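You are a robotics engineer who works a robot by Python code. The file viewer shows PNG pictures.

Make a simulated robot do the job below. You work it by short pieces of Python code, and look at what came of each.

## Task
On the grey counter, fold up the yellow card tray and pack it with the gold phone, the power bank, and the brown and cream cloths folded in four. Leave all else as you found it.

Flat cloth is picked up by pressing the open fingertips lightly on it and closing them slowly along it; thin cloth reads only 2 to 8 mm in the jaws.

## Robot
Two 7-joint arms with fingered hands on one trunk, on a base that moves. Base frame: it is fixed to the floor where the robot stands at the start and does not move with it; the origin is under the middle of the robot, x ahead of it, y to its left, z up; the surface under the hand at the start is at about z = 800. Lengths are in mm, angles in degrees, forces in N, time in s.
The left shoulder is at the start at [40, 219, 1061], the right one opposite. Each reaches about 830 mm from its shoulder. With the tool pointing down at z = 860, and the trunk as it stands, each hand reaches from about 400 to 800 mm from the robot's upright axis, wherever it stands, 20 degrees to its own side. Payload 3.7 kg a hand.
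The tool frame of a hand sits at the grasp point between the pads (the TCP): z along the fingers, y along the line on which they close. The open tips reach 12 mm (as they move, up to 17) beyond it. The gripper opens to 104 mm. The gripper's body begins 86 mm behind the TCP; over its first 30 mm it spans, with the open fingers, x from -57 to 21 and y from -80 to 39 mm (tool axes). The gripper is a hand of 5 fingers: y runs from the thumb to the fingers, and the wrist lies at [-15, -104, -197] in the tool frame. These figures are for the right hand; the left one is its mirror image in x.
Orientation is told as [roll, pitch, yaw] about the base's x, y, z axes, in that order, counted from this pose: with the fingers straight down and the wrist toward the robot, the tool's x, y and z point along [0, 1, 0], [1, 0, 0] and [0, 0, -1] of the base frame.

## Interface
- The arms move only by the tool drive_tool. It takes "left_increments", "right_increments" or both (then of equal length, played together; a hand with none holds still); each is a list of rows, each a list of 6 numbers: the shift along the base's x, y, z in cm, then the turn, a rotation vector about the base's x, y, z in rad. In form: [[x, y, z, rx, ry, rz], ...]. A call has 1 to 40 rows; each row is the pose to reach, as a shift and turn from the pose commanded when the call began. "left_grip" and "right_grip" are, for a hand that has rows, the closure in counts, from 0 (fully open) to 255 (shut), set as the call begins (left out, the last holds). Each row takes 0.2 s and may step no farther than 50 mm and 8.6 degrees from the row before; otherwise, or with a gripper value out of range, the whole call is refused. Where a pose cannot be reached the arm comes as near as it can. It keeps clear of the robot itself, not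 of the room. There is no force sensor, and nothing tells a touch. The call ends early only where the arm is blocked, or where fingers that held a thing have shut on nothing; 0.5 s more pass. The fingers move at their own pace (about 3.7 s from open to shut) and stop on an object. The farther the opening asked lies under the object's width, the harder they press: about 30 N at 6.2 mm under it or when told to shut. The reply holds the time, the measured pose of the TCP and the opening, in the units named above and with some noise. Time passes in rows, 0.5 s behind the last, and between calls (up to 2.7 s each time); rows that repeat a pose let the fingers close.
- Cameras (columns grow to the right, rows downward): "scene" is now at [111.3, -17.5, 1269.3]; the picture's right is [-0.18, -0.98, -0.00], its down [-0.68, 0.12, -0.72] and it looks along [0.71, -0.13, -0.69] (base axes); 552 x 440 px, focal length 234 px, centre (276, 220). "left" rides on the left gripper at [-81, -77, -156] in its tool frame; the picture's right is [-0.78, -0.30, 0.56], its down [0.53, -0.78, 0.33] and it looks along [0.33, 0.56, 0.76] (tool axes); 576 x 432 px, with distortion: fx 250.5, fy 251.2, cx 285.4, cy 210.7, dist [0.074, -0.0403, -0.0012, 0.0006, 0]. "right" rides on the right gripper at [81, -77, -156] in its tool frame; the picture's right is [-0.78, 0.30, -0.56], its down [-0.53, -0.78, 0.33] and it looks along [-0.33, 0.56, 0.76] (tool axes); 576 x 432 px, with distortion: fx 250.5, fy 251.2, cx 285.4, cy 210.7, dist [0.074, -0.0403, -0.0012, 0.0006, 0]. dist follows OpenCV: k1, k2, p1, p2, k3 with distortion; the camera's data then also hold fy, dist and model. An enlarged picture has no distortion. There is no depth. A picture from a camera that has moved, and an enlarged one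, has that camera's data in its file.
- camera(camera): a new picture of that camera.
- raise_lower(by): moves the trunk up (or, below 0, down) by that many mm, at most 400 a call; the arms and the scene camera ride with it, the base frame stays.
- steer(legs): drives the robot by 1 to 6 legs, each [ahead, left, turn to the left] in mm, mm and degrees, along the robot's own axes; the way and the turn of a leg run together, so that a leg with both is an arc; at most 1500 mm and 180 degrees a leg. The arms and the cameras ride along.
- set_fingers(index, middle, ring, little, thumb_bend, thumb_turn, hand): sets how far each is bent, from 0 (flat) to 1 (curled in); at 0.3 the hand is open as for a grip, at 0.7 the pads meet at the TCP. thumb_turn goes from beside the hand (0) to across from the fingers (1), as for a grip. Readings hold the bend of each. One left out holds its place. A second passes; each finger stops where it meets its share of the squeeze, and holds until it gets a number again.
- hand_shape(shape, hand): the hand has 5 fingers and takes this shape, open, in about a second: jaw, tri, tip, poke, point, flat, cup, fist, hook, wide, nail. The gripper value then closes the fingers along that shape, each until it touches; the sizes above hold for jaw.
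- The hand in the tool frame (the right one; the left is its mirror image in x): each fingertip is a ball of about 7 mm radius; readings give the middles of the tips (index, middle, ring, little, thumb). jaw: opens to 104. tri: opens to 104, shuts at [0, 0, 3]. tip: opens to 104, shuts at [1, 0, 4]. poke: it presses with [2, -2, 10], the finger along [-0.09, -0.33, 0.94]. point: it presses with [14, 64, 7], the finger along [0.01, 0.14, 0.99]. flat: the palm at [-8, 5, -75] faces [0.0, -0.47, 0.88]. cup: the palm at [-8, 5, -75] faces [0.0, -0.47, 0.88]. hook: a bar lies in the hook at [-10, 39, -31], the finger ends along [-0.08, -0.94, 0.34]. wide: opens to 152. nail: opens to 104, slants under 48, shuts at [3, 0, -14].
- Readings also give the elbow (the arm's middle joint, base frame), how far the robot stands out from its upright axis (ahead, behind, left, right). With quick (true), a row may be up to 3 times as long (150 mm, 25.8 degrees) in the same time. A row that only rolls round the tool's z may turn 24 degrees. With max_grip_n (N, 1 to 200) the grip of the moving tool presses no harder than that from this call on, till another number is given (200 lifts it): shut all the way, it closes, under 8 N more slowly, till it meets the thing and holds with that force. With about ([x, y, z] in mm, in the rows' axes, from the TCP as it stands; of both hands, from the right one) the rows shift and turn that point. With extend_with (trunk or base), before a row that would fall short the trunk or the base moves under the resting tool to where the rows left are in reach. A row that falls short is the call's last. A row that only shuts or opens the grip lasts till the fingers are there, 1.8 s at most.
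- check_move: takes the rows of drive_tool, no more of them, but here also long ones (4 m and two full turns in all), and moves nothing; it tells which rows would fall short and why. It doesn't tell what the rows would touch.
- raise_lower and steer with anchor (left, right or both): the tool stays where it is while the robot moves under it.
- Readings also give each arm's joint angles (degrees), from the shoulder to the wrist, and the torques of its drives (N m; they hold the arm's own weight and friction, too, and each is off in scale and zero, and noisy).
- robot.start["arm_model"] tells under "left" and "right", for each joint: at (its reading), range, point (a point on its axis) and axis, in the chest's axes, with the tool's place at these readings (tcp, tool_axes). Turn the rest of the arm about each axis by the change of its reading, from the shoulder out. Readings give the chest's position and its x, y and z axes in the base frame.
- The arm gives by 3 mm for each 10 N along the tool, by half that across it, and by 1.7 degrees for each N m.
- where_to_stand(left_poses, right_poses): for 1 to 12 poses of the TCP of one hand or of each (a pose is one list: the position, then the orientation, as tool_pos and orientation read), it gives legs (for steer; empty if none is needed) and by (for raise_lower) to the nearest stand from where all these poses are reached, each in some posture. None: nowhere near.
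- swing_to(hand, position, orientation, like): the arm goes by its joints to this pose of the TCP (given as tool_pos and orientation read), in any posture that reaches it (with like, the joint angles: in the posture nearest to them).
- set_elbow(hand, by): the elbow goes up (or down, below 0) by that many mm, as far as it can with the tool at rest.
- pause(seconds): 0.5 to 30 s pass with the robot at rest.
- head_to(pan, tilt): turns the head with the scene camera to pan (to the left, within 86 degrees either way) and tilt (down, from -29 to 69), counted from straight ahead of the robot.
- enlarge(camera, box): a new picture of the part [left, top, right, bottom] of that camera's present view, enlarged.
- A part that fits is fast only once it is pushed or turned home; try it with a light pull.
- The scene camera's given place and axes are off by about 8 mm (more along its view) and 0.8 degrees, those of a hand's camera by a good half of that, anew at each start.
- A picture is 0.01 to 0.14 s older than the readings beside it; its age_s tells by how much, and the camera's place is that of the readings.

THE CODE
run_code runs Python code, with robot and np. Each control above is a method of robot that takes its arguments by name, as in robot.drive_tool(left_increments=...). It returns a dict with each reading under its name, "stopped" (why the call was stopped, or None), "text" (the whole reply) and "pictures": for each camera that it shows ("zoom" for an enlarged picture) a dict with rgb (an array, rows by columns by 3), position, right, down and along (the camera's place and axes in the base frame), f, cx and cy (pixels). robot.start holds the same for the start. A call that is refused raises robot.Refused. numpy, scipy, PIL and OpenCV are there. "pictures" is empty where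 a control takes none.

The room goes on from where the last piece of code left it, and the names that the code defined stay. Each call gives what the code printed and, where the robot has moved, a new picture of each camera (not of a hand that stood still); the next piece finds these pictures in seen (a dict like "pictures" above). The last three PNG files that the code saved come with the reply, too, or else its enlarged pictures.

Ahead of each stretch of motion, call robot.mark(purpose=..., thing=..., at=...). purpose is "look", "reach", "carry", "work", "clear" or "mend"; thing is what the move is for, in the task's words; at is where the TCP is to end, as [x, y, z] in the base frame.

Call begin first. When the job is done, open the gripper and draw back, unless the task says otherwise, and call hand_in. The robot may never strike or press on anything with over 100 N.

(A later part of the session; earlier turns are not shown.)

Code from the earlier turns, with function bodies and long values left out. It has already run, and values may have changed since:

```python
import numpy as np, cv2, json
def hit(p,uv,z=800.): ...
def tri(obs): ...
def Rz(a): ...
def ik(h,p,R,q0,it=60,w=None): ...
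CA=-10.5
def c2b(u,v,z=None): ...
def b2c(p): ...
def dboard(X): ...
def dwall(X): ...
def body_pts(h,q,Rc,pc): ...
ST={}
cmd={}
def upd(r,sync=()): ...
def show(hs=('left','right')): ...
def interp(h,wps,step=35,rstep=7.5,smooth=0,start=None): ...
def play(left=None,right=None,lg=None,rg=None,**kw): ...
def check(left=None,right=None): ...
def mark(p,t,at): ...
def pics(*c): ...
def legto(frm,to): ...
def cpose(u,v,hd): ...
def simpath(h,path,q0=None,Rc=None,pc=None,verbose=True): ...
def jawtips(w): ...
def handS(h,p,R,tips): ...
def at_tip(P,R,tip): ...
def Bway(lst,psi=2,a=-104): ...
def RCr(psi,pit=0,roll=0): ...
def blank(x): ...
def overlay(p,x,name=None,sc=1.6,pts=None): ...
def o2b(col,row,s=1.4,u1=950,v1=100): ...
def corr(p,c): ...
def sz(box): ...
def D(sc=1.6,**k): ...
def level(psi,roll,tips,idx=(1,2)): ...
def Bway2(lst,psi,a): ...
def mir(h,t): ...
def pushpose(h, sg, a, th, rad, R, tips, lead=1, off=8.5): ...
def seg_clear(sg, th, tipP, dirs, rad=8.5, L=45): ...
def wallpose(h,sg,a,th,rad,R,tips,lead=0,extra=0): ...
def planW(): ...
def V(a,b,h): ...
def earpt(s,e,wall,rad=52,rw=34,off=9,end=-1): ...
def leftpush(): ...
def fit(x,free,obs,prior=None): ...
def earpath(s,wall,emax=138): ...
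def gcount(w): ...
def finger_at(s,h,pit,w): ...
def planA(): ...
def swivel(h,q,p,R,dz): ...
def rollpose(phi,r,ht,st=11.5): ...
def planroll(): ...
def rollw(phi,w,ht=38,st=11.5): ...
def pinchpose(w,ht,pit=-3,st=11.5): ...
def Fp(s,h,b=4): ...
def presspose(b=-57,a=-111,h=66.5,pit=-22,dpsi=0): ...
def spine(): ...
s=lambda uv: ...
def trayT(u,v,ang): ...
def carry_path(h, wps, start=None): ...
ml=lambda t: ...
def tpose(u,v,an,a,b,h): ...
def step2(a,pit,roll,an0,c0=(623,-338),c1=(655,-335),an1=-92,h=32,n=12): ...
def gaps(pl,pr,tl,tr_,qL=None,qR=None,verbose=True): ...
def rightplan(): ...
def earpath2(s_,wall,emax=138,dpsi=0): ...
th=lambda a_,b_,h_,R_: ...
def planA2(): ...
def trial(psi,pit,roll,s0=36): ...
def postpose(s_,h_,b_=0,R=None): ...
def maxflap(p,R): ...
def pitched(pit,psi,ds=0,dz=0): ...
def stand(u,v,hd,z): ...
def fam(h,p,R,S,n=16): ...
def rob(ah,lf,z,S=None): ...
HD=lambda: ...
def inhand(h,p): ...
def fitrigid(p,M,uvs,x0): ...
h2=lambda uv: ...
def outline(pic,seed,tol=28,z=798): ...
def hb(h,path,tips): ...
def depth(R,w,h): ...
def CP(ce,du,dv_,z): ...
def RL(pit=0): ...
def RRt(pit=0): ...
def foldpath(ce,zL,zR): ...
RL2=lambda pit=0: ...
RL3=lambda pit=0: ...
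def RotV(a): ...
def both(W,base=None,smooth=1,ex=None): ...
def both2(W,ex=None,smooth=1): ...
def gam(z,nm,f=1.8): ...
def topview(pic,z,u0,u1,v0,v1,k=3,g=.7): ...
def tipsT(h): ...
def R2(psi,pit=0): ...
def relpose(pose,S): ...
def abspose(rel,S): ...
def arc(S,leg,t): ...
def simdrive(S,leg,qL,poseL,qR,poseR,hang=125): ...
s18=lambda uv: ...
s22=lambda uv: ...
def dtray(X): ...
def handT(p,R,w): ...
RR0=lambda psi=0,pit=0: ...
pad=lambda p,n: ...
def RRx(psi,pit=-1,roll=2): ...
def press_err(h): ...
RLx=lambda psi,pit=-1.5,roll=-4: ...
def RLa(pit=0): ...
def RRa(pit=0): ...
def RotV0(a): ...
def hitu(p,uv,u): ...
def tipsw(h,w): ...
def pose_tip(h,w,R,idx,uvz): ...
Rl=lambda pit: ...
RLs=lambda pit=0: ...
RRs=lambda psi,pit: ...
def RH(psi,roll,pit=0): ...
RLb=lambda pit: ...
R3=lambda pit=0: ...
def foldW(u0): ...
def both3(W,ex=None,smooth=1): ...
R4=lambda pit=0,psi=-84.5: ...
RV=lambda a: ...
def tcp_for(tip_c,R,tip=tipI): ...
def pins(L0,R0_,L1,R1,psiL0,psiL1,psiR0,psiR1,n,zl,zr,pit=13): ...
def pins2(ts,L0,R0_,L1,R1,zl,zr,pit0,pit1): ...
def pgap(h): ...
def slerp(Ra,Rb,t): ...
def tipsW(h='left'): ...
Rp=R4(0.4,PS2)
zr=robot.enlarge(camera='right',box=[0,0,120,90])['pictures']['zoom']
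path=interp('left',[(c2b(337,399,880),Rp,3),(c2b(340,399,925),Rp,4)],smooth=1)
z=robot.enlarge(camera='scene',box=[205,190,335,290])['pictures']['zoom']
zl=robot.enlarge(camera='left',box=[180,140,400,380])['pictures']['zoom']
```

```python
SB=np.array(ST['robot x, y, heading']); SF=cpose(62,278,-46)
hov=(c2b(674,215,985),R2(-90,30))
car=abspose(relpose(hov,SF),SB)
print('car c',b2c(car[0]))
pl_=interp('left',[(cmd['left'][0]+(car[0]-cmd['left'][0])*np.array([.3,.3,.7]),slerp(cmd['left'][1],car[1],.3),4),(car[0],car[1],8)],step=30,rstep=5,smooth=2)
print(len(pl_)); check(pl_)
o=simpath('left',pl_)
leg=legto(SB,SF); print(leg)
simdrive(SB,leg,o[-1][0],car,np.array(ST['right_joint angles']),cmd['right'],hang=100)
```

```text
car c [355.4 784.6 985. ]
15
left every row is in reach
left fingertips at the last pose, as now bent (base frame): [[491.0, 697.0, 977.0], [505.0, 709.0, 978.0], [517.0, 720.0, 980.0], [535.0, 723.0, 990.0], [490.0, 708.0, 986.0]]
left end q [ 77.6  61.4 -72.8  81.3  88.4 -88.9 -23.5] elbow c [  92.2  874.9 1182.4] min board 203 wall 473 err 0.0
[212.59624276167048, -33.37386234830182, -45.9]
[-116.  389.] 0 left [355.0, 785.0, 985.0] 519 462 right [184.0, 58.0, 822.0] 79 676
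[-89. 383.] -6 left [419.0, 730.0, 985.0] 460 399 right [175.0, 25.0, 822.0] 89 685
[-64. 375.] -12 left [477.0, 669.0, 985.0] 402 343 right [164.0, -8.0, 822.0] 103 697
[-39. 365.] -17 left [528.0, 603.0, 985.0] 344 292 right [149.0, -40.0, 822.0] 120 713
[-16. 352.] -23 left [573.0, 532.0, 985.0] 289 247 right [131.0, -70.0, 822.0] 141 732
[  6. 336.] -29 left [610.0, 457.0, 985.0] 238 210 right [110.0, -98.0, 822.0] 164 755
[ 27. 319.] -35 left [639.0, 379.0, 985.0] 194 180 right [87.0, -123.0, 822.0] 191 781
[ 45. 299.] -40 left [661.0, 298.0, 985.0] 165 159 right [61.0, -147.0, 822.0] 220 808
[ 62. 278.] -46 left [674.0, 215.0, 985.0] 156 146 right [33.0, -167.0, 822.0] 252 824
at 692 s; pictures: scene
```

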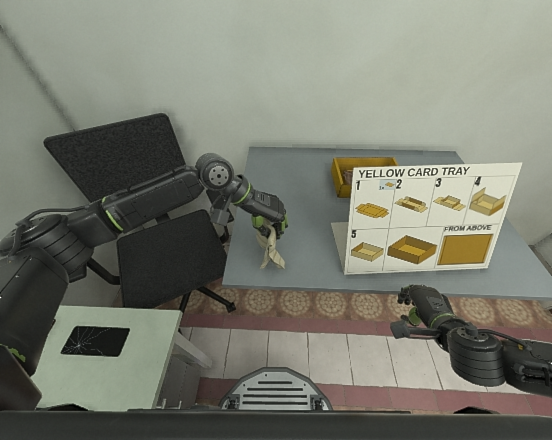

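```python
def simanchor(S,leg,qL,poseL,qR,poseR):
    q=np.array(qL,float)
    for t in np.linspace(0,1,13):
        St=arc(S,leg,t); Rc=Rz(St[2]); pc=np.array([St[0],St[1],ST['chest position'][2]])
        q,e=ik('left',Rc.T@(poseL[0]-pc),Rc.T@poseL[1],q); X,rad,P=body_pts('left',q,Rc,pc)
        if int(round(t*12))%2==0: print(b2c(np.r_[St[:2],0])[:2].round(),round(St[2]-CA),'q',np.round(q),'err %.1f'%e,'elbow',b2c(P[3]).round(),'board',round(np.min(dboard(X)-rad)),'wall',round(np.min(dwall(X)-rad)))
    return q
print([ (j['range']) for j in robot.start['arm_model']['left']['joints']] if 'joints' in robot.start['arm_model']['left'] else robot.start['arm_model']['left'].keys())
print(ST['chest position'],ST['robot x, y, heading'])
for A_ in [(600,380,975,-90,15),(560,400,975,-90,15),(620,400,975,-90,10)]:
    An=(c2b(*A_[:3]),R2(A_[3],A_[4]))
    pl_=interp('left',[(cmd['left'][0]+(An[0]-cmd['left'][0])*np.array([.3,.3,.6]),slerp(cmd['left'][1],An[1],.3),4),(An[0],An[1],7)],step=30,rstep=5,smooth=2)
    print(A_); check(pl_)
    o=simpath('left',pl_)
    simanchor(SB,leg,o[-1][0],An,None,None)
```

```text
dict_keys(['at', 'range', 'point', 'axis', 'slides', 'tcp', 'tool_axes'])
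[-42.0, 400.9, 1211.9] [-42.9, 403.5, -10.6]
(600, 380, 975, -90, 15)
left left hand would fall short: row 8, 9, 10, 11 (row 8: the arm is stretched; short by 24.0 mm and 1.0 degrees; no clear posture reaches the last pose from here; it does with the base 200.0 mm ahead and 0.0 to the left; with extend_with the robot looks for a place from which the rows are in reach)
left fingertips at the last pose, as now bent (base frame): [[651.0, 257.0, 969.0], [669.0, 255.0, 970.0], [685.0, 255.0, 971.0], [701.0, 247.0, 983.0], [658.0, 267.0, 976.0]]
left end q [ 93.2   7.4 -97.9  46.7 128.3 -76.8 -66.4] elbow c [ 241.6  626.  1227.6] min board 118 wall 334 err 247.5
[-116.  389.] 0 q [ 104.   57. -105.  142.  132.  -25.  -25.] err 561.8 elbow [ 108.  864. 1253.] board 358 wall 692
[-81. 381.] -8 q [  88.   -8. -105.   14.  131.  -91.  -84.] err 199.5 elbow [ 285.  487. 1194.] board 81 wall 303
[-47. 368.] -15 q [ -64.  -21. -134.    4. -148. -113.  170.] err 1235.4 elbow [-244.  519. 1097.] board 497 wall 799
[-16. 352.] -23 q [ 79.  43. -74.  68. -84.  80. 136.] err 0.0 elbow [ 407.  631. 1170.] board 207 wall 226
[ 13. 331.] -31 q [ 74.  63. -72.  87. -82.  76. 143.] err 0.1 elbow [ 433.  656. 1175.] board 207 wall 227
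[ 39. 306.] -38 q [ 69.  83. -71. 101. -78.  71. 144.] err 0.1 elbow [ 443.  666. 1198.] board 207 wall 227
[ 62. 278.] -46 q [ 66. 104. -75. 111. -71.  63. 140.] err 0.0 elbow [ 438.  656. 1240.] board 207 wall 227
(560, 400, 975, -90, 15)
left left hand would fall short: row 9, 10, 11 (row 9: the arm is stretched; short by 18.0 mm and 1.0 degrees; no clear posture reaches the last pose from here; it does with the base 200.0 mm ahead and 0.0 to the left; with extend_with the robot looks for a place from which the rows are in reach)
left fingertips at the last pose, as now bent (base frame): [[615.0, 284.0, 969.0], [633.0, 282.0, 970.0], [650.0, 282.0, 971.0], [665.0, 274.0, 983.0], [622.0, 294.0, 976.0]]
left end q [ 92.4  10.3 -98.8  55.3 126.3 -70.9 -59.6] elbow c [ 240.5  641.7 1222.6] min board 133 wall 335 err 162.3
[-116.  389.] 0 q [ 89.  -7. -97.  16. 126. -92. -86.] err 159.7 elbow [ 235.  551. 1207.] board 154 wall 337
[-81. 381.] -8 q [  88.   -2. -100.    7.  123.  -83.  -74.] err 1.8 elbow [ 296.  521. 1201.] board 196 wall 269
[-47. 368.] -15 q [ -64.  -21. -143.    4. -159. -113.  -41.] err 1292.1 elbow [-245.  521. 1098.] board 497 wall 799
[-16. 352.] -23 q [ 168.  -21.  -57.    4.  -79.  113. -170.] err 783.2 elbow [ 100.  401. 1499.] board 438 wall 704
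[ 13. 331.] -31 q [ 168.  -21.  -41.    4.  -68.  113. -170.] err 828.7 elbow [ 133.  369. 1501.] board 377 wall 689
[ 39. 306.] -38 q [ 168.  -21.   -8.    4.  -39.  113. -170.] err 988.7 elbow [ 166.  338. 1505.] board 315 wall 641
[ 62. 278.] -46 q [ 168.  -21.  -28.    4.  -62.   67. -170.] err 1104.3 elbow [ 189.  288. 1503.] board 256 wall 600
(620, 400, 975, -90, 10)
left left hand would fall short: row 7, 8, 9, 10, 11 (row 7: the arm is stretched; short by 5.0 mm and 0.0 degrees; no clear posture reaches the last pose from here; it does with the base 200.0 mm ahead and 0.0 to the left; with extend_with the robot looks for a place from which the rows are in reach)
left fingertips at the last pose, as now bent (base frame): [[674.0, 273.0, 970.0], [692.0, 271.0, 970.0], [708.0, 271.0, 972.0], [724.0, 264.0, 984.0], [681.0, 284.0, 975.0]]
left end q [ 93.8  39.1 -95.2  95.8 134.5 -51.9 -39.2] elbow c [ 184.   789.7 1227.9] min board 121 wall 330 err 346.1
[-116.  389.] 0 q [ 88. -17. -98.   4. 131. -95. -89.] err 238.4 elbow [ 220.  498. 1202.] board 102 wall 349
[-81. 381.] -8 q [  82.  -21. -109.    4.  137. -106. -100.] err 384.2 elbow [ 252.  425. 1166.] board 10 wall 344
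[-47. 368.] -15 q [  92.   17. -112.   25.  138.  -76.  -73.] err 0.0 elbow [ 365.  562. 1215.] board 241 wall 207
[-16. 352.] -23 q [ 101.   43. -118.   62.  133.  -62.  -60.] err 0.0 elbow [ 407.  634. 1249.] board 241 wall 207
[ 13. 331.] -31 q [ 109.   64. -123.   82.  125.  -59.  -53.] err 0.0 elbow [ 429.  661. 1254.] board 241 wall 207
[ 39. 306.] -38 q [ 120.   85. -127.   96.  114.  -64.  -47.] err 0.0 elbow [ 435.  675. 1223.] board 241 wall 207
[ 62. 278.] -46 q [ 126.  109. -120.  105.  102.  -79.  -45.] err 0.0 elbow [ 422.  662. 1154.] board 241 wall 207
at 692 s; pictures: scene
```

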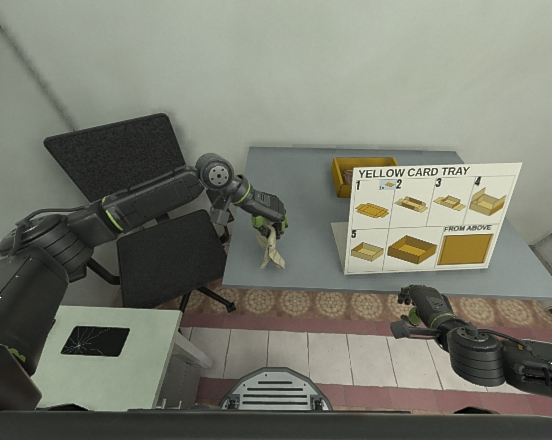

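```python
print(np.array(robot.start['arm_model']['left']['range']).tolist())
for A_ in [(480,440,970,-90,12),(470,470,970,-85,15),(490,480,970,-80,15)]:
    An=(c2b(*A_[:3]),R2(A_[3],A_[4]))
    pl_=interp('left',[(cmd['left'][0]+(An[0]-cmd['left'][0])*np.array([.3,.3,.6]),slerp(cmd['left'][1],An[1],.3),2),(An[0],An[1],5)],step=30,rstep=5,smooth=2)
    print(A_); check(pl_)
    o=simpath('left',pl_)
    qF=simanchor(SB,leg,o[-1][0],An,None,None)
    p2=interp('left',[(c2b(600,330,985),R2(-90,22),4),(hov[0],hov[1],4)],start=An,step=30,rstep=5,smooth=2)
    simpath('left',p2,q0=qF,Rc=Rz(SF[2]),pc=np.array([SF[0],SF[1],1212.]))
```

```text
[[-66.0, 170.0], [-23.0, 147.0], [-147.0, 147.0], [2.0, 144.0], [-164.0, 164.0], [-115.0, 115.0], [-172.0, 172.0]]
(480, 440, 970, -90, 12)
left every row is in reach
left fingertips at the last pose, as now bent (base frame): [[544.0, 337.0, 964.0], [562.0, 336.0, 965.0], [578.0, 336.0, 967.0], [594.0, 329.0, 978.0], [551.0, 348.0, 970.0]]
left end q [ 81.5   8.3 -72.8  39.1  96.1 -82.4 -60.5] elbow c [ 238.9  631.8 1171.7] min board 182 wall 347 err 0.0
[-116.  389.] 0 q [ 82.   7. -73.  37.  96. -82. -61.] err 0.0 elbow [ 237.  628. 1173.] board 204 wall 347
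[-81. 381.] -8 q [ 77.  30. -72.  69.  95. -80. -45.] err 0.0 elbow [ 282.  696. 1155.] board 204 wall 347
[-47. 368.] -15 q [ 73.  48. -71.  90.  96. -77. -36.] err 0.0 elbow [ 317.  730. 1153.] board 204 wall 347
[-16. 352.] -23 q [ 68.  67. -69. 106.  97. -72. -31.] err 0.0 elbow [ 340.  749. 1167.] board 204 wall 347
[ 13. 331.] -31 q [ 63.  87. -68. 119. 101. -65. -31.] err 0.1 elbow [ 350.  754. 1203.] board 204 wall 347
[ 39. 306.] -38 q [ 60. 109. -73. 128. 108. -55. -37.] err 0.0 elbow [ 342.  738. 1258.] board 204 wall 347
[ 62. 278.] -46 q [ 62. 129. -84. 134. 115. -49. -51.] err 0.0 elbow [ 319.  700. 1302.] board 204 wall 347
left end q [ 67.2  58.1 -56.4  80.9  81.2 -95.4 -23.9] elbow c [ 553.5  461.  1152.4] min board 141 wall 153 err 0.0
(470, 470, 970, -85, 15)
left every row is in reach
left fingertips at the last pose, as now bent (base frame): [[540.0, 368.0, 964.0], [558.0, 369.0, 965.0], [575.0, 370.0, 966.0], [591.0, 363.0, 978.0], [546.0, 380.0, 971.0]]
left end q [ 80.8  15.2 -74.   49.8  93.9 -81.8 -51.4] elbow c [ 233.2  669.2 1168.4] min board 186 wall 361 err 0.0
[-116.  389.] 0 q [ 81.  14. -74.  48.  94. -82. -52.] err 0.0 elbow [ 232.  667. 1169.] board 228 wall 361
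[-81. 381.] -8 q [ 77.  35. -73.  75.  93. -80. -38.] err 0.0 elbow [ 272.  722. 1158.] board 228 wall 361
[-47. 368.] -15 q [ 73.  53. -71.  94.  94. -77. -30.] err 0.0 elbow [ 303.  752. 1159.] board 228 wall 361
[-16. 352.] -23 q [ 69.  72. -70. 110.  96. -72. -26.] err 0.0 elbow [ 323.  768. 1177.] board 228 wall 361
[ 13. 331.] -31 q [ 64.  92. -70. 122. 100. -65. -27.] err 0.1 elbow [ 328.  769. 1216.] board 228 wall 361
[ 39. 306.] -38 q [ 62. 114. -77. 130. 106. -55. -34.] err 0.0 elbow [ 316.  748. 1268.] board 228 wall 361
[ 62. 278.] -46 q [ 64. 135. -87. 135. 112. -51. -49.] err 0.0 elbow [ 288.  705. 1303.] board 228 wall 361
left end q [ 69.2  58.8 -59.6  80.9  82.6 -94.1 -23.7] elbow c [ 554.3  462.6 1158.4] min board 141 wall 153 err 0.0
(490, 480, 970, -80, 15)
left every row is in reach
left fingertips at the last pose, as now bent (base frame): [[562.0, 374.0, 964.0], [580.0, 376.0, 965.0], [596.0, 378.0, 966.0], [613.0, 373.0, 978.0], [568.0, 386.0, 971.0]]
left end q [ 81.7  12.9 -73.7  42.1  93.4 -81.1 -51.9] elbow c [ 236.1  656.8 1173.2] min board 188 wall 346 err 0.0
[-116.  389.] 0 q [ 82.  12. -74.  40.  93. -81. -53.] err 0.0 elbow [ 235.  654. 1174.] board 244 wall 346
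[-81. 381.] -8 q [ 78.  34. -73.  71.  93. -79. -37.] err 0.0 elbow [ 274.  718. 1160.] board 244 wall 346
[-47. 368.] -15 q [ 74.  53. -71.  91.  93. -76. -29.] err 0.0 elbow [ 304.  751. 1161.] board 244 wall 346
[-16. 352.] -23 q [ 69.  72. -70. 106.  96. -72. -25.] err 0.0 elbow [ 323.  768. 1177.] board 244 wall 346
[ 13. 331.] -31 q [ 64.  92. -70. 118. 100. -64. -25.] err 0.1 elbow [ 327.  770. 1216.] board 244 wall 346
[ 39. 306.] -38 q [ 62. 114. -77. 127. 106. -55. -33.] err 0.0 elbow [ 316.  748. 1267.] board 244 wall 346
[ 62. 278.] -46 q [ 65. 134. -87. 131. 113. -51. -47.] err 0.0 elbow [ 293.  706. 1300.] board 244 wall 346
left end q [ 69.3  58.8 -59.8  80.9  82.7 -94.  -23.7] elbow c [ 554.3  462.7 1158.7] min board 141 wall 153 err 0.0
at 692 s; pictures: scene
```

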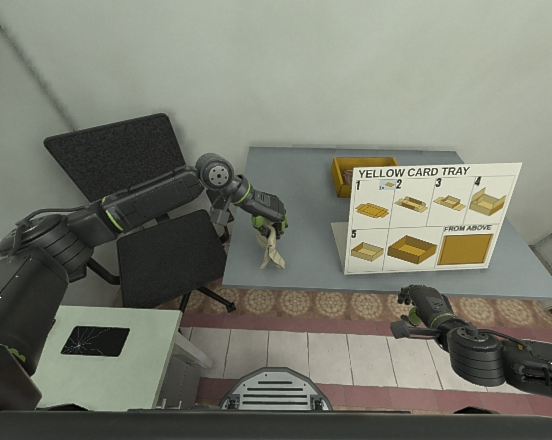

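```python
An=(c2b(478,435,965),R2(-90,12))
pl_=interp('left',[(cmd['left'][0]+(An[0]-cmd['left'][0])*np.array([.3,.3,.6]),slerp(cmd['left'][1],An[1],.3),3),(An[0],An[1],5)],step=30,rstep=5,smooth=2)
check(pl_)
mark('carry','cream cloth',c2b(674,215,975))
r=play(pl_)
print(pgap('left'))
if not r['stopped'] and max(pgap('left'))>9.5:
    r=robot.steer(legs=[[x*.8 for x in leg]],anchor='left'); upd(r,('left','right')); print(r['text'][:300])
show(); print(pgap('left'))
S1=np.array(ST['robot x, y, heading']); print(b2c(np.r_[S1[:2],0]),S1[2]-CA)
leg2=legto(S1,SF); print(leg2)
simdrive(S1,leg2,np.array(ST['left_joint angles']),cmd['left'],np.array(ST['right_joint angles']),cmd['right'],hang=100)
```

```text
left every row is in reach
left fingertips at the last pose, as now bent (base frame): [[541.0, 333.0, 959.0], [559.0, 332.0, 960.0], [575.0, 331.0, 962.0], [591.0, 324.0, 973.0], [548.0, 344.0, 965.0]]
(np.float64(13.2), np.float64(10.3))
t: 699.9
left_tool_pos: [546.1, 338.6, 964.8]
left_orientation: [-2.9, 10.8, -101.3]
left_width: 7.2
left_shape: jaw
left_bend: [0.68, 0.7, 0.71, 0.71, 0.68, 1.0]
left_fingertips: [[-7.0, 10.4, 3.6], [10.7, 7.5, 2.1], [27.3, 5.3, 1.4], [43.2, 6.2, -11.8], [-2.0, -2.8, -0.1]]
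left_joint angles: [58.0
t 699.9 stopped None base [87.6, 299.8, -48.1] chest z 1211.0
left pos [546.1 338.6 964.8] c [475.3 432.4 964.8] ori [-2.9, 10.8, -101.3] err [0. 0. 0.] w 7.2 jaw
    q [58.0, 104.7, -70.9, 126.8, 107.0, -55.0, -36.1] elbow c [ 346.5  736.7 1250. ] clear board 197 wall 350
right pos [  43.9 -143.4  822.2] c [  69.3 -133.   822.2] ori [0.0, -7.9, -59.9] err [0. 0. 0.] w 23.3 jaw
    q [50.5, 84.5, -109.2, 136.6, -14.2, -61.5, 109.1] elbow c [-236.3 -156.7 1174.9] clear board 252 wall 809
(np.float64(13.2), np.float64(10.3))
[ 31.5 310.7   0. ] -37.6
[44.60246584655174, -4.083302990928873, -8.399999999999999]
[ 31. 311.] -38 left [475.0, 432.0, 965.0] 184 342 right [69.0, -133.0, 822.0] 210 799
[ 36. 307.] -39 left [481.0, 420.0, 965.0] 173 334 right [65.0, -137.0, 822.0] 215 804
[ 40. 303.] -40 left [487.0, 408.0, 965.0] 163 327 right [61.0, -142.0, 822.0] 220 809
[ 43. 299.] -41 left [493.0, 396.0, 965.0] 153 320 right [57.0, -146.0, 822.0] 224 813
[ 47. 295.] -42 left [499.0, 384.0, 965.0] 144 314 right [53.0, -150.0, 822.0] 229 815
[ 51. 291.] -43 left [504.0, 371.0, 965.0] 135 307 right [48.0, -155.0, 822.0] 235 817
[ 55. 287.] -44 left [509.0, 359.0, 965.0] 126 301 right [44.0, -159.0, 822.0] 240 819
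[ 58. 282.] -45 left [514.0, 346.0, 965.0] 118 295 right [39.0, -163.0, 822.0] 245 821
[ 62. 278.] -46 left [519.0, 334.0, 965.0] 110 289 right [35.0, -167.0, 822.0] 250 823
at 700 s; pictures: scene, right, left
```

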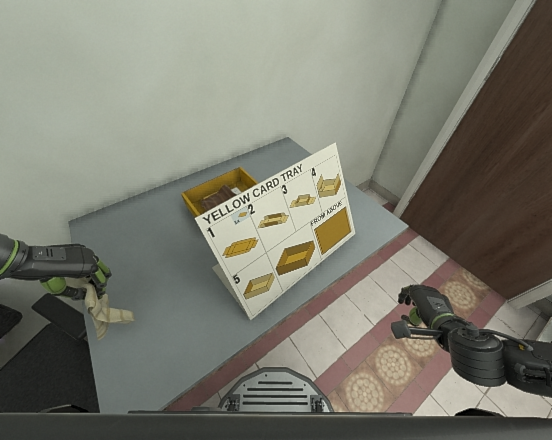

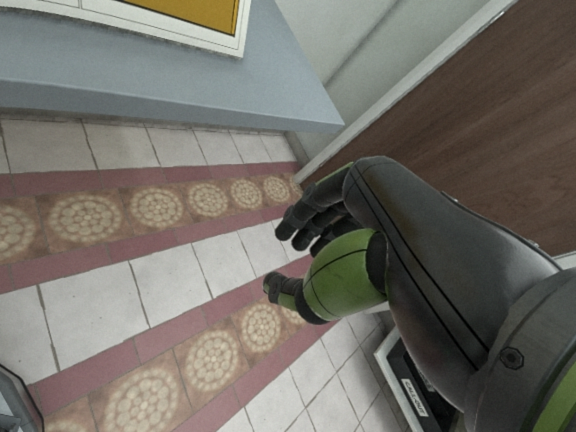

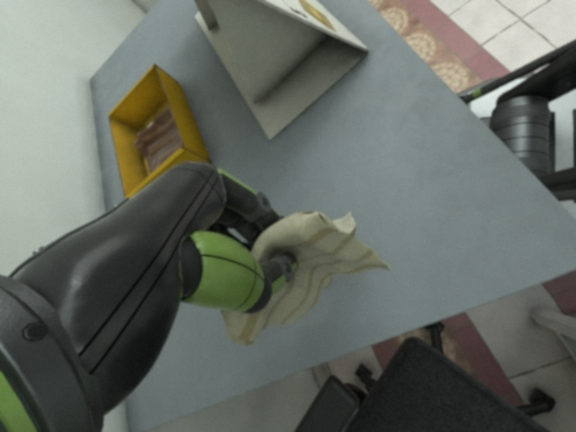

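```python
r=robot.steer(legs=[leg2]); upd(r,('left','right'))
S1=np.array(ST['robot x, y, heading']); print(b2c(np.r_[S1[:2],0]),S1[2]-CA,r['stopped'])
hov=(c2b(674,232,945),R2(-90,28))
pl_=interp('left',[(c2b(600,300,962),R2(-92,20),4),(hov[0],hov[1],5)],step=30,rstep=5,smooth=2)
check(pl_); simpath('left',pl_); print('hb',hb('left',pl_,ml(jawtips(8))))
if not r['stopped']:
    mark('carry','cream cloth',hov[0])
    r=play(pl_)
show(('left',)); print(pgap('left'))
ps,pl=pics('scene','left')
z=robot.enlarge(camera='scene',box=[110,130,290,270])['pictures']['zoom']; gam(z,'a.png',1.5)
gam(pl,'b.png')
```

```text
[ 61.3 277.7   0. ] -45.7 None
left every row is in reach
left fingertips at the last pose, as now bent (base frame): [[695.0, 99.0, 938.0], [713.0, 98.0, 939.0], [730.0, 97.0, 941.0], [745.0, 87.0, 951.0], [702.0, 108.0, 947.0]]
left end q [ 66.5  63.1 -64.4  83.1  85.4 -85.  -25.7] elbow c [ 547.4  487.9 1155.5] min board 127 wall 153 err 0.0
hb 119.26179379458839
t 705.3 stopped None base [110.8, 261.9, -56.2] chest z 1211.0
left pos [704.5 104.6 944.9] c [673.6 231.2 944.9] ori [-2.2, 26.8, -100.3] err [-0.5 -0.7 -0.1] w 7.0 jaw
    q [65.5, 63.4, -63.0, 83.8, 85.0, -85.2, -25.5] elbow c [ 545.8  489.7 1153.9] clear board 140 wall 154
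(np.float64(13.8), np.float64(11.5))
at 706 s; pictures: scene, right, left, a.png, b.png
```

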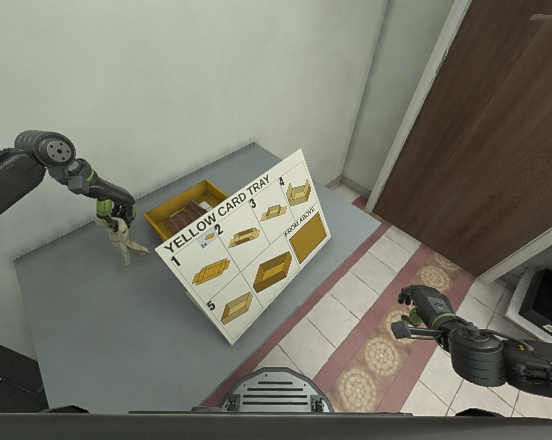

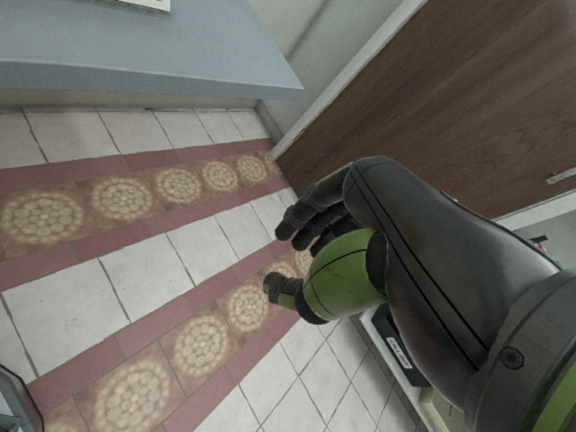

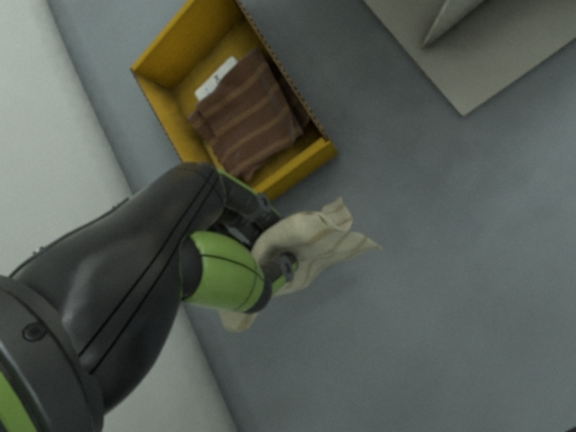

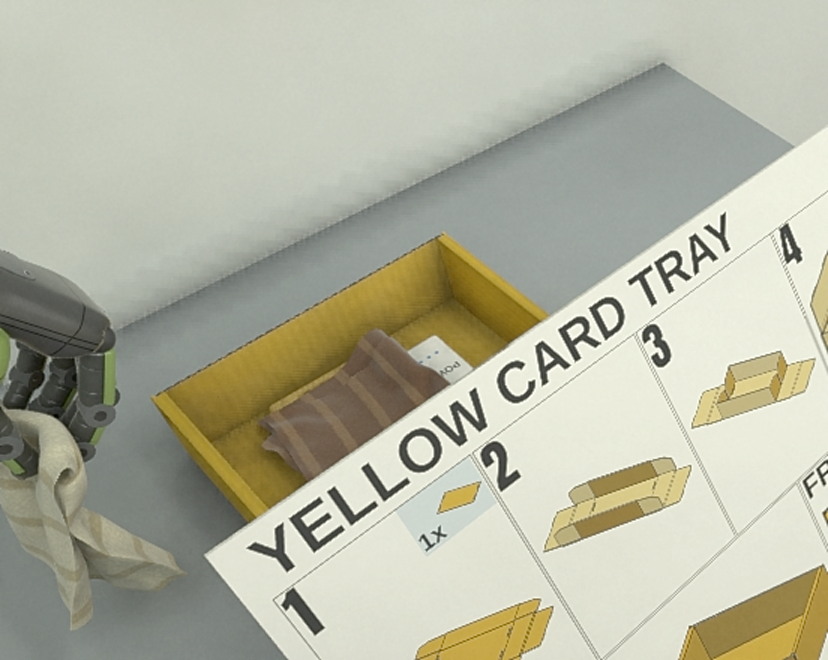

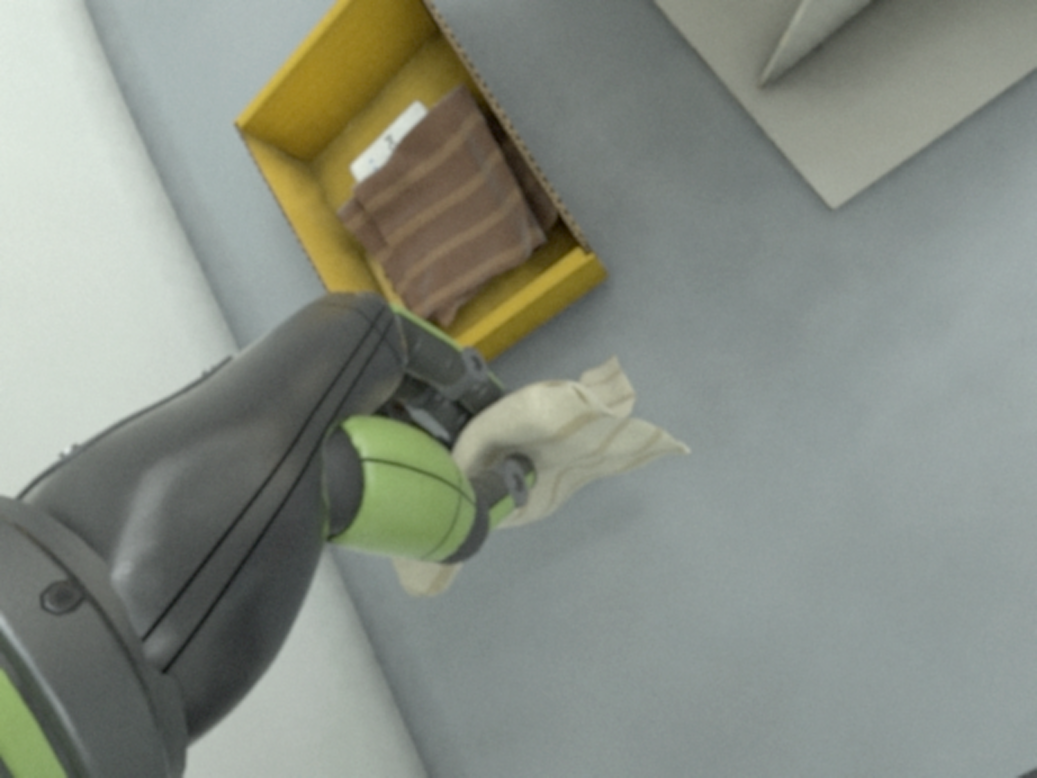

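```python
for nm,uv in(('near-left outer',[608,275]),('near-left inner',[589,250]),('far-right',[236,124]),('near wall pt',[470,65])):
    print(nm,b2c(hit(pl,[np.array(uv)/1.8],864)[0]))
for nm,uv in(('far-left',[153,397]),('far-right',[443,235])):
    print('scene',nm,b2c(hit(z,[np.array(uv)/1.5],864)[0]))
z2=robot.enlarge(camera='scene',box=[85,190,165,280])['pictures']['zoom']; gam(z2,'a.png',1.6)
zl=robot.enlarge(camera='left',box=[200,170,400,350])['pictures']['zoom']; gam(zl,'b.png',1.6)
X,res=tri([(z,np.array([186,573])/1.5),(pl,np.array([615,358])/1.8)]); print('right leaf near corner',b2c(X),res)
X,res=tri([(z,np.array([75,630])/1.5),(pl,np.array([690,452])/1.8)]); print('left leaf near corner',b2c(X),res)
X,res=tri([(z,np.array([66,465])/1.5),(pl,np.array([576,392])/1.8)]); print('apex near',b2c(X),res)
```

```text
near-left outer [602.9 167.7 864. ]
near-left inner [604.4 149.6 864. ]
far-right [766.6 -80.3 864. ]
near wall pt [606.1  15.3 864. ]
scene far-left [765.7 147.6 864. ]
scene far-right [765.5 -86.7 864. ]
right leaf near corner [624.9 203.1 855.7] [5.3 5.3]
left leaf near corner [615.2 263.8 879.1] [5.3 5.3]
apex near [630.5 215.4 969.3] [4.2 4.2]
at 706 s; pictures: a.png, b.png
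```

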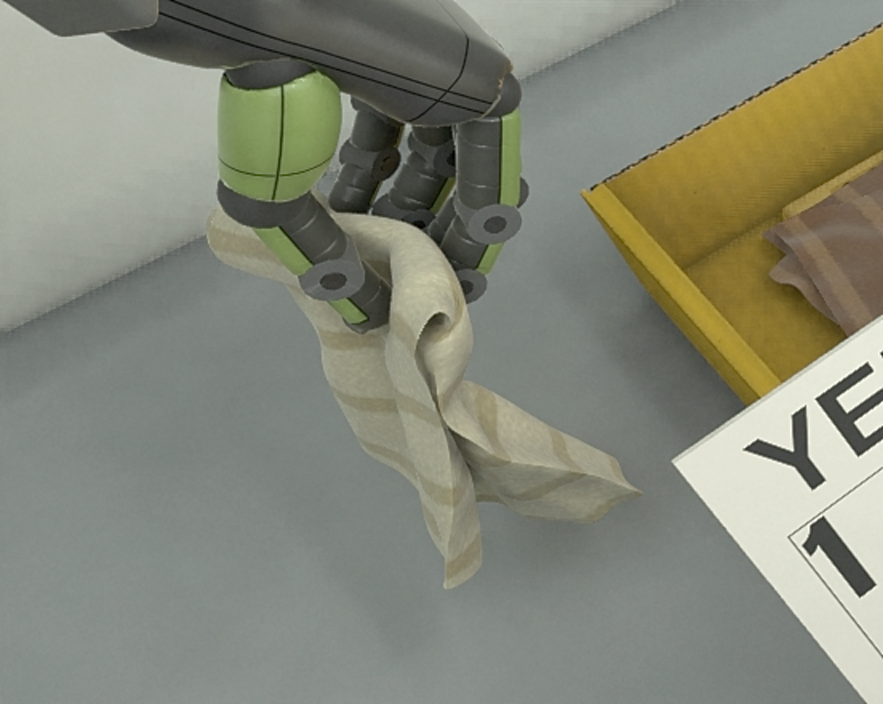

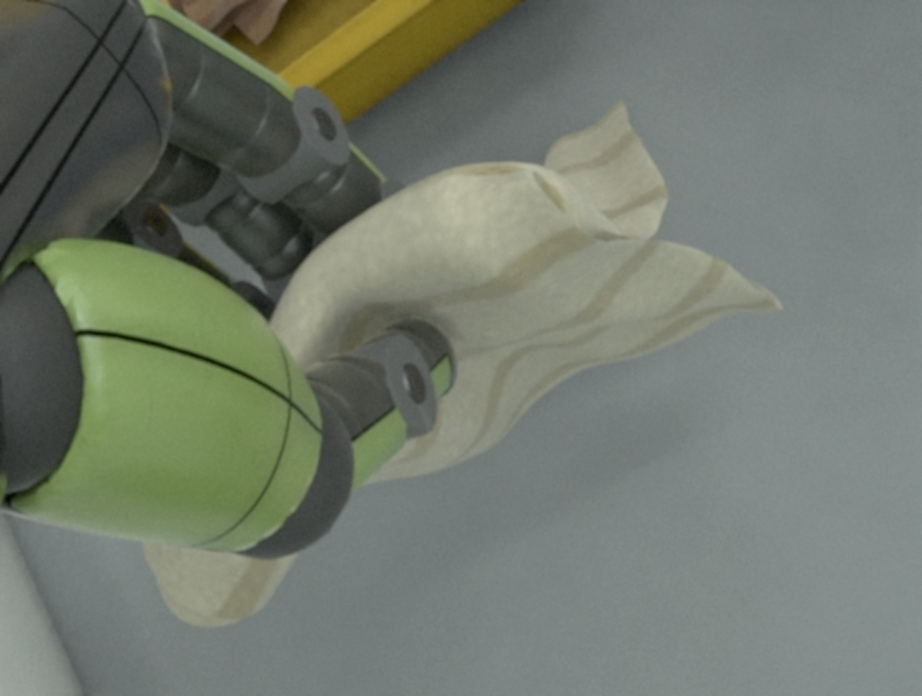

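```python
U=679
Wl=[(202,916,28,3),(166,897,28,3),(135,890,28,3),(108,880,28,3),(84,867,28,3)]
pl_=interp('left',[(c2b(U,v,z_),R2(-90,pi),n) for v,z_,pi,n in Wl],smooth=1)
check(pl_); simpath('left',pl_)
def htray(path,w):
    o=[]
    for p,R in path:
        X,rad=handS('left',p,R,ml(jawtips(w))); o.append(round(np.min(dtray(X)-rad)))
    return o
print(htray(pl_,8))
mark('carry','cream cloth',c2b(U,45,843))
if min(htray(pl_,8))>8:
    r=play(pl_)
show(('left',)); print(pgap('left'))
ps,pl=pics('scene','left')
z=robot.enlarge(camera='scene',box=[125,160,235,250])['pictures']['zoom']; gam(z,'a.png',1.5)
zl=robot.enlarge(camera='left',box=[150,100,450,420])['pictures']['zoom']; gam(zl,'b.png',1.6)
```

```text
left every row is in reach
left fingertips at the last pose, as now bent (base frame): [[673.0, -47.0, 860.0], [691.0, -49.0, 861.0], [708.0, -50.0, 863.0], [722.0, -60.0, 873.0], [681.0, -38.0, 869.0]]
left end q [ 68.3  33.7 -68.   50.9  76.9 -78.3 -29.5] elbow c [ 540.9  331.4 1116.9] min board 106 wall 148 err 0.0
[76, 62, 48, 36, 24, 16, 13, 13, 17, 18, 19, 23, 28, 26, 25]
t 709.6 stopped None base [110.8, 261.9, -56.2] chest z 1210.9
left pos [680.9 -41.7 867.1] c [677.1  83.1 867.1] ori [-2.4, 26.9, -100.4] err [-2.  -0.6  0.1] w 7.0 jaw
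    q [68.2, 34.7, -68.3, 52.7, 77.3, -78.1, -28.5] elbow c [ 542.   335.3 1118. ] clear board 110 wall 150
(np.float64(13.8), np.float64(11.5))
at 710 s; pictures: scene, left, a.png, b.png
```

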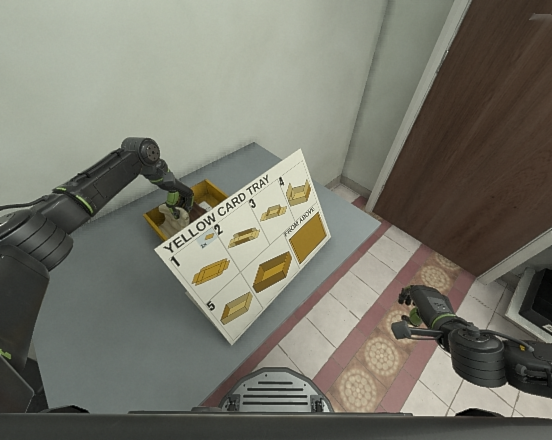

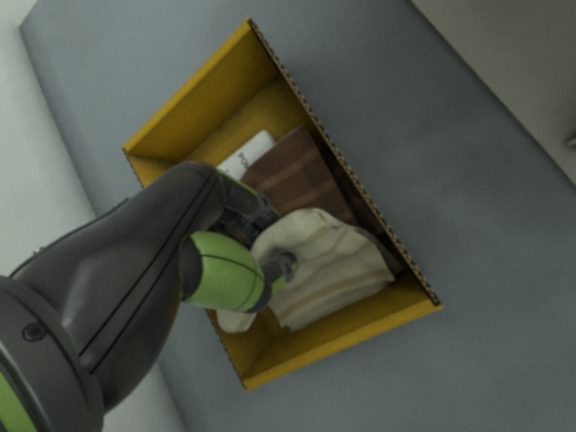

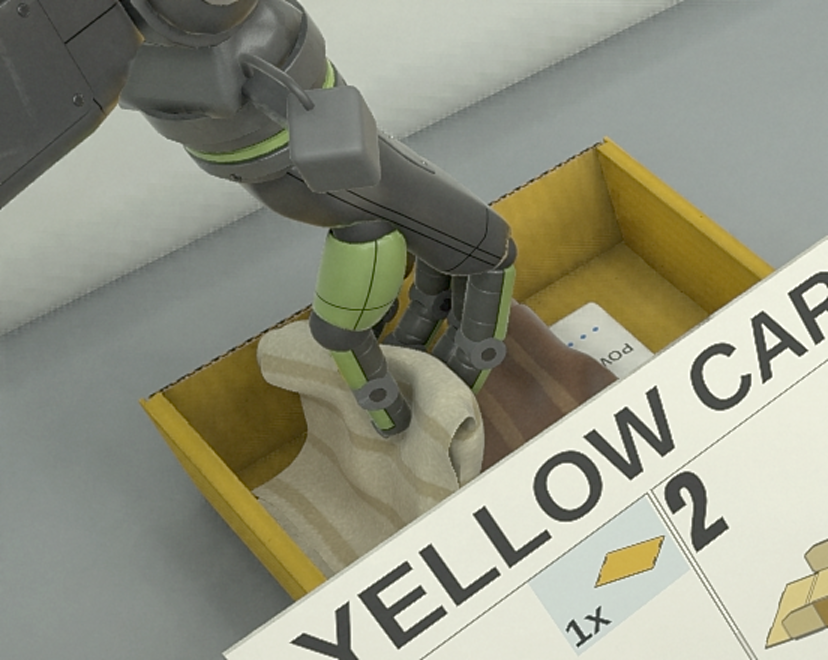

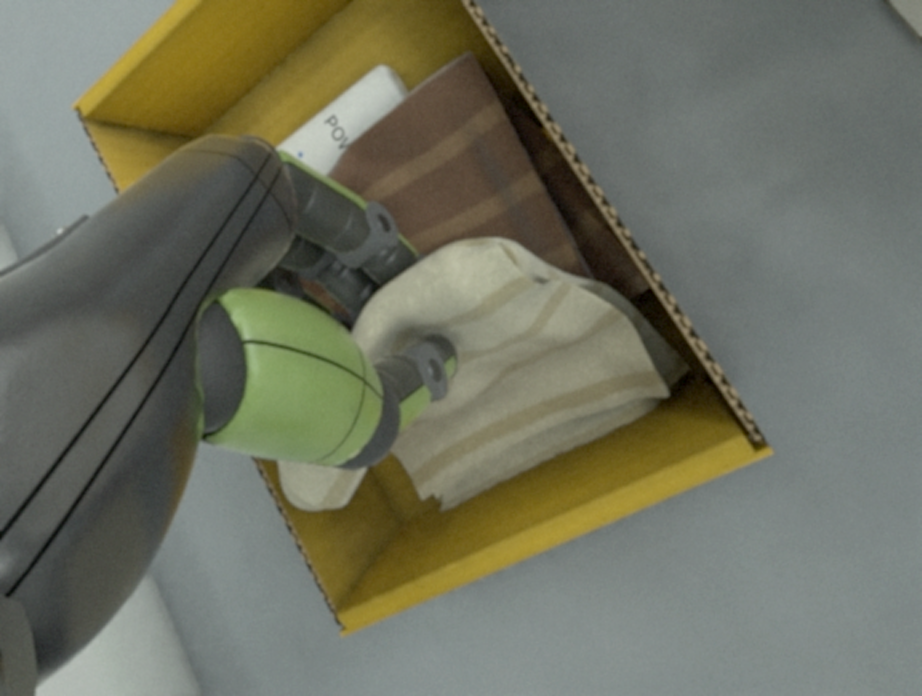

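```python
U=681
Wl=[(66,856,28,3),(52,848,28,2),(42,844,28,2)]
pl_=interp('left',[(c2b(U,v,z_),R2(-90,pi),n) for v,z_,pi,n in Wl],smooth=1)
check(pl_); print(htray(pl_,8))
r=play(pl_)
show(('left',)); print(pgap('left'),tipsW())
ps,pl=pics('scene','left')
z=robot.enlarge(camera='scene',box=[125,160,235,250])['pictures']['zoom']; gam(z,'a.png',1.5)
zl=robot.enlarge(camera='left',box=[150,100,450,420])['pictures']['zoom']; gam(zl,'b.png',1.6)
```

```text
left every row is in reach
left fingertips at the last pose, as now bent (base frame): [[668.0, -89.0, 837.0], [686.0, -90.0, 838.0], [702.0, -91.0, 840.0], [717.0, -101.0, 850.0], [675.0, -80.0, 846.0]]
[25, 25, 25, 26, 26, 26, 26]
t 712.1 stopped None base [110.8, 261.9, -56.2] chest z 1210.9
left pos [675.7 -83.2 844.3] c [679.5  41.3 844.3] ori [-2.4, 26.9, -100.4] err [-1.6 -0.4  0.3] w 7.0 jaw
    q [70.0, 22.8, -68.3, 33.8, 76.3, -74.9, -35.5] elbow c [ 519.8  273.3 1115.9] clear board 60 wall 148
(np.float64(13.8), np.float64(11.5)) [[672.4  33.5 836.6]
 [691.1  35.5 837.9]
 [706.8  37.8 839.6]
 [723.2  31.4 850.4]
 [679.1  44.3 845.9]]
at 712 s; pictures: scene, left, a.png, b.png
```

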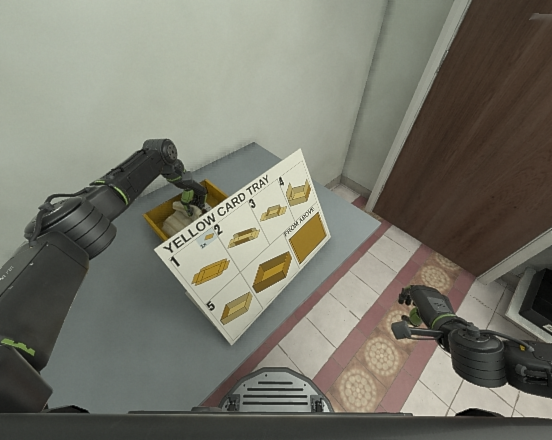

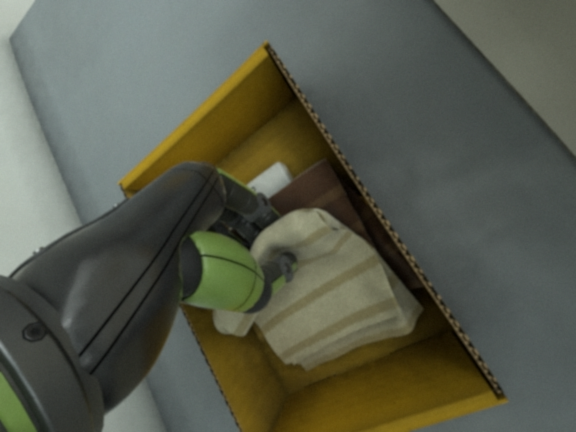

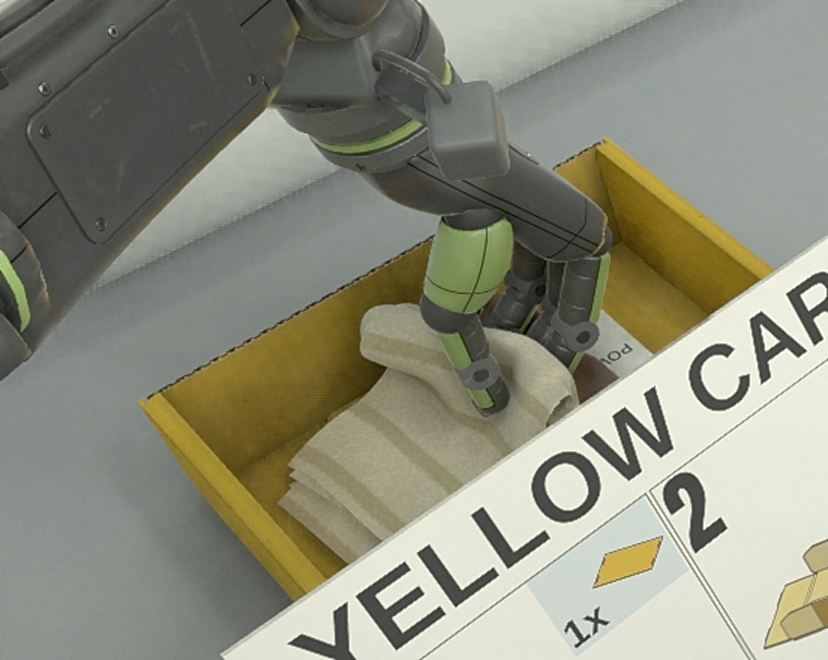

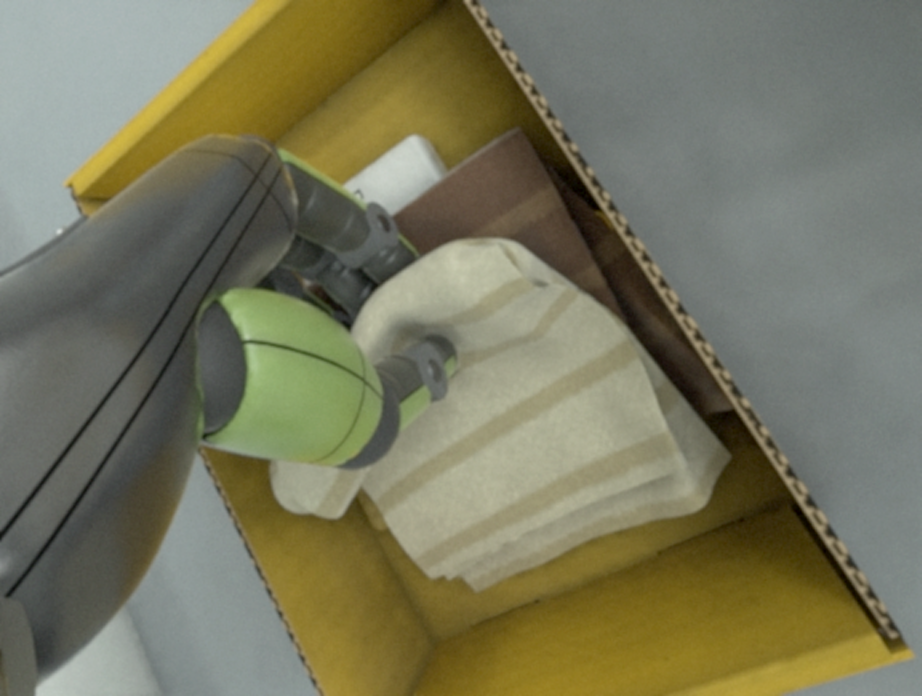

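```python
def thumb_pose(tc,w,pit,psi=-90,ty=None):
    R=R2(psi,pit); t=np.array([0,-8-w/2. if ty is None else ty,2.5])
    return (c2b(*tc)-R@t,R)
pl_=[]
for k,(tv,tz,w,pit,ty) in enumerate([(44,846,7,26,-5),(44,846,10,21,-10),(44,846.5,16,15,-15),(43,847,22,9,-19),(42,847,28,4,-22),(41,847,34,0,-25),(40,847,38,-3,-27)]):
    pl_.append(thumb_pose((680.5,tv,tz),w,pit,ty=ty))
print([b2c(p).round().tolist() for p,_ in pl_])
check(pl_); simpath('left',pl_); print(htray(pl_,38))
mark('clear','cream cloth',pl_[-1][0])
r=play(pl_,lg=gcount(38))
show(('left',)); print(tipsW())
ps,pl=pics('scene','left')
z=robot.enlarge(camera='scene',box=[125,160,235,250])['pictures']['zoom']; gam(z,'a.png',1.5)
zl=robot.enlarge(camera='left',box=[150,100,450,420])['pictures']['zoom']; gam(zl,'b.png',1.6)
```

```text
[[681.0, 38.0, 846.0], [681.0, 34.0, 845.0], [681.0, 29.0, 845.0], [681.0, 24.0, 847.0], [681.0, 20.0, 848.0], [681.0, 16.0, 850.0], [681.0, 13.0, 851.0]]
left every row is in reach
left fingertips at the last pose, as now bent (base frame): [[661.0, -120.0, 849.0], [680.0, -121.0, 849.0], [696.0, -121.0, 850.0], [712.0, -125.0, 863.0], [670.0, -108.0, 852.0]]
left end q [ 55.9  36.8 -54.   55.2  89.2 -54.  -43.1] elbow c [ 529.7  364.9 1073.2] min board 60 wall 146 err 0.0
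[25, 25, 25, 25, 25, 25, 26]
t 714.6 stopped None base [110.8, 261.9, -56.2] chest z 1211.1
left pos [ 670.5 -111.4  851.5] c [679.6  12.7 851.5] ori [-2.4, -3.8, -100.6] err [-1.1 -0.4  0.1] w 38.9 jaw
    q [56.4, 37.5, -55.5, 56.1, 90.0, -53.5, -42.5] elbow c [ 530.9  367.9 1075.9] clear board 123 wall 147
[[674.  -13.7 849.4]
 [690.8 -13.9 848.2]
 [707.7 -14.1 851.1]
 [723.3 -16.  863.9]
 [679.7  39.5 846.6]]
at 715 s; pictures: scene, left, a.png, b.png
```

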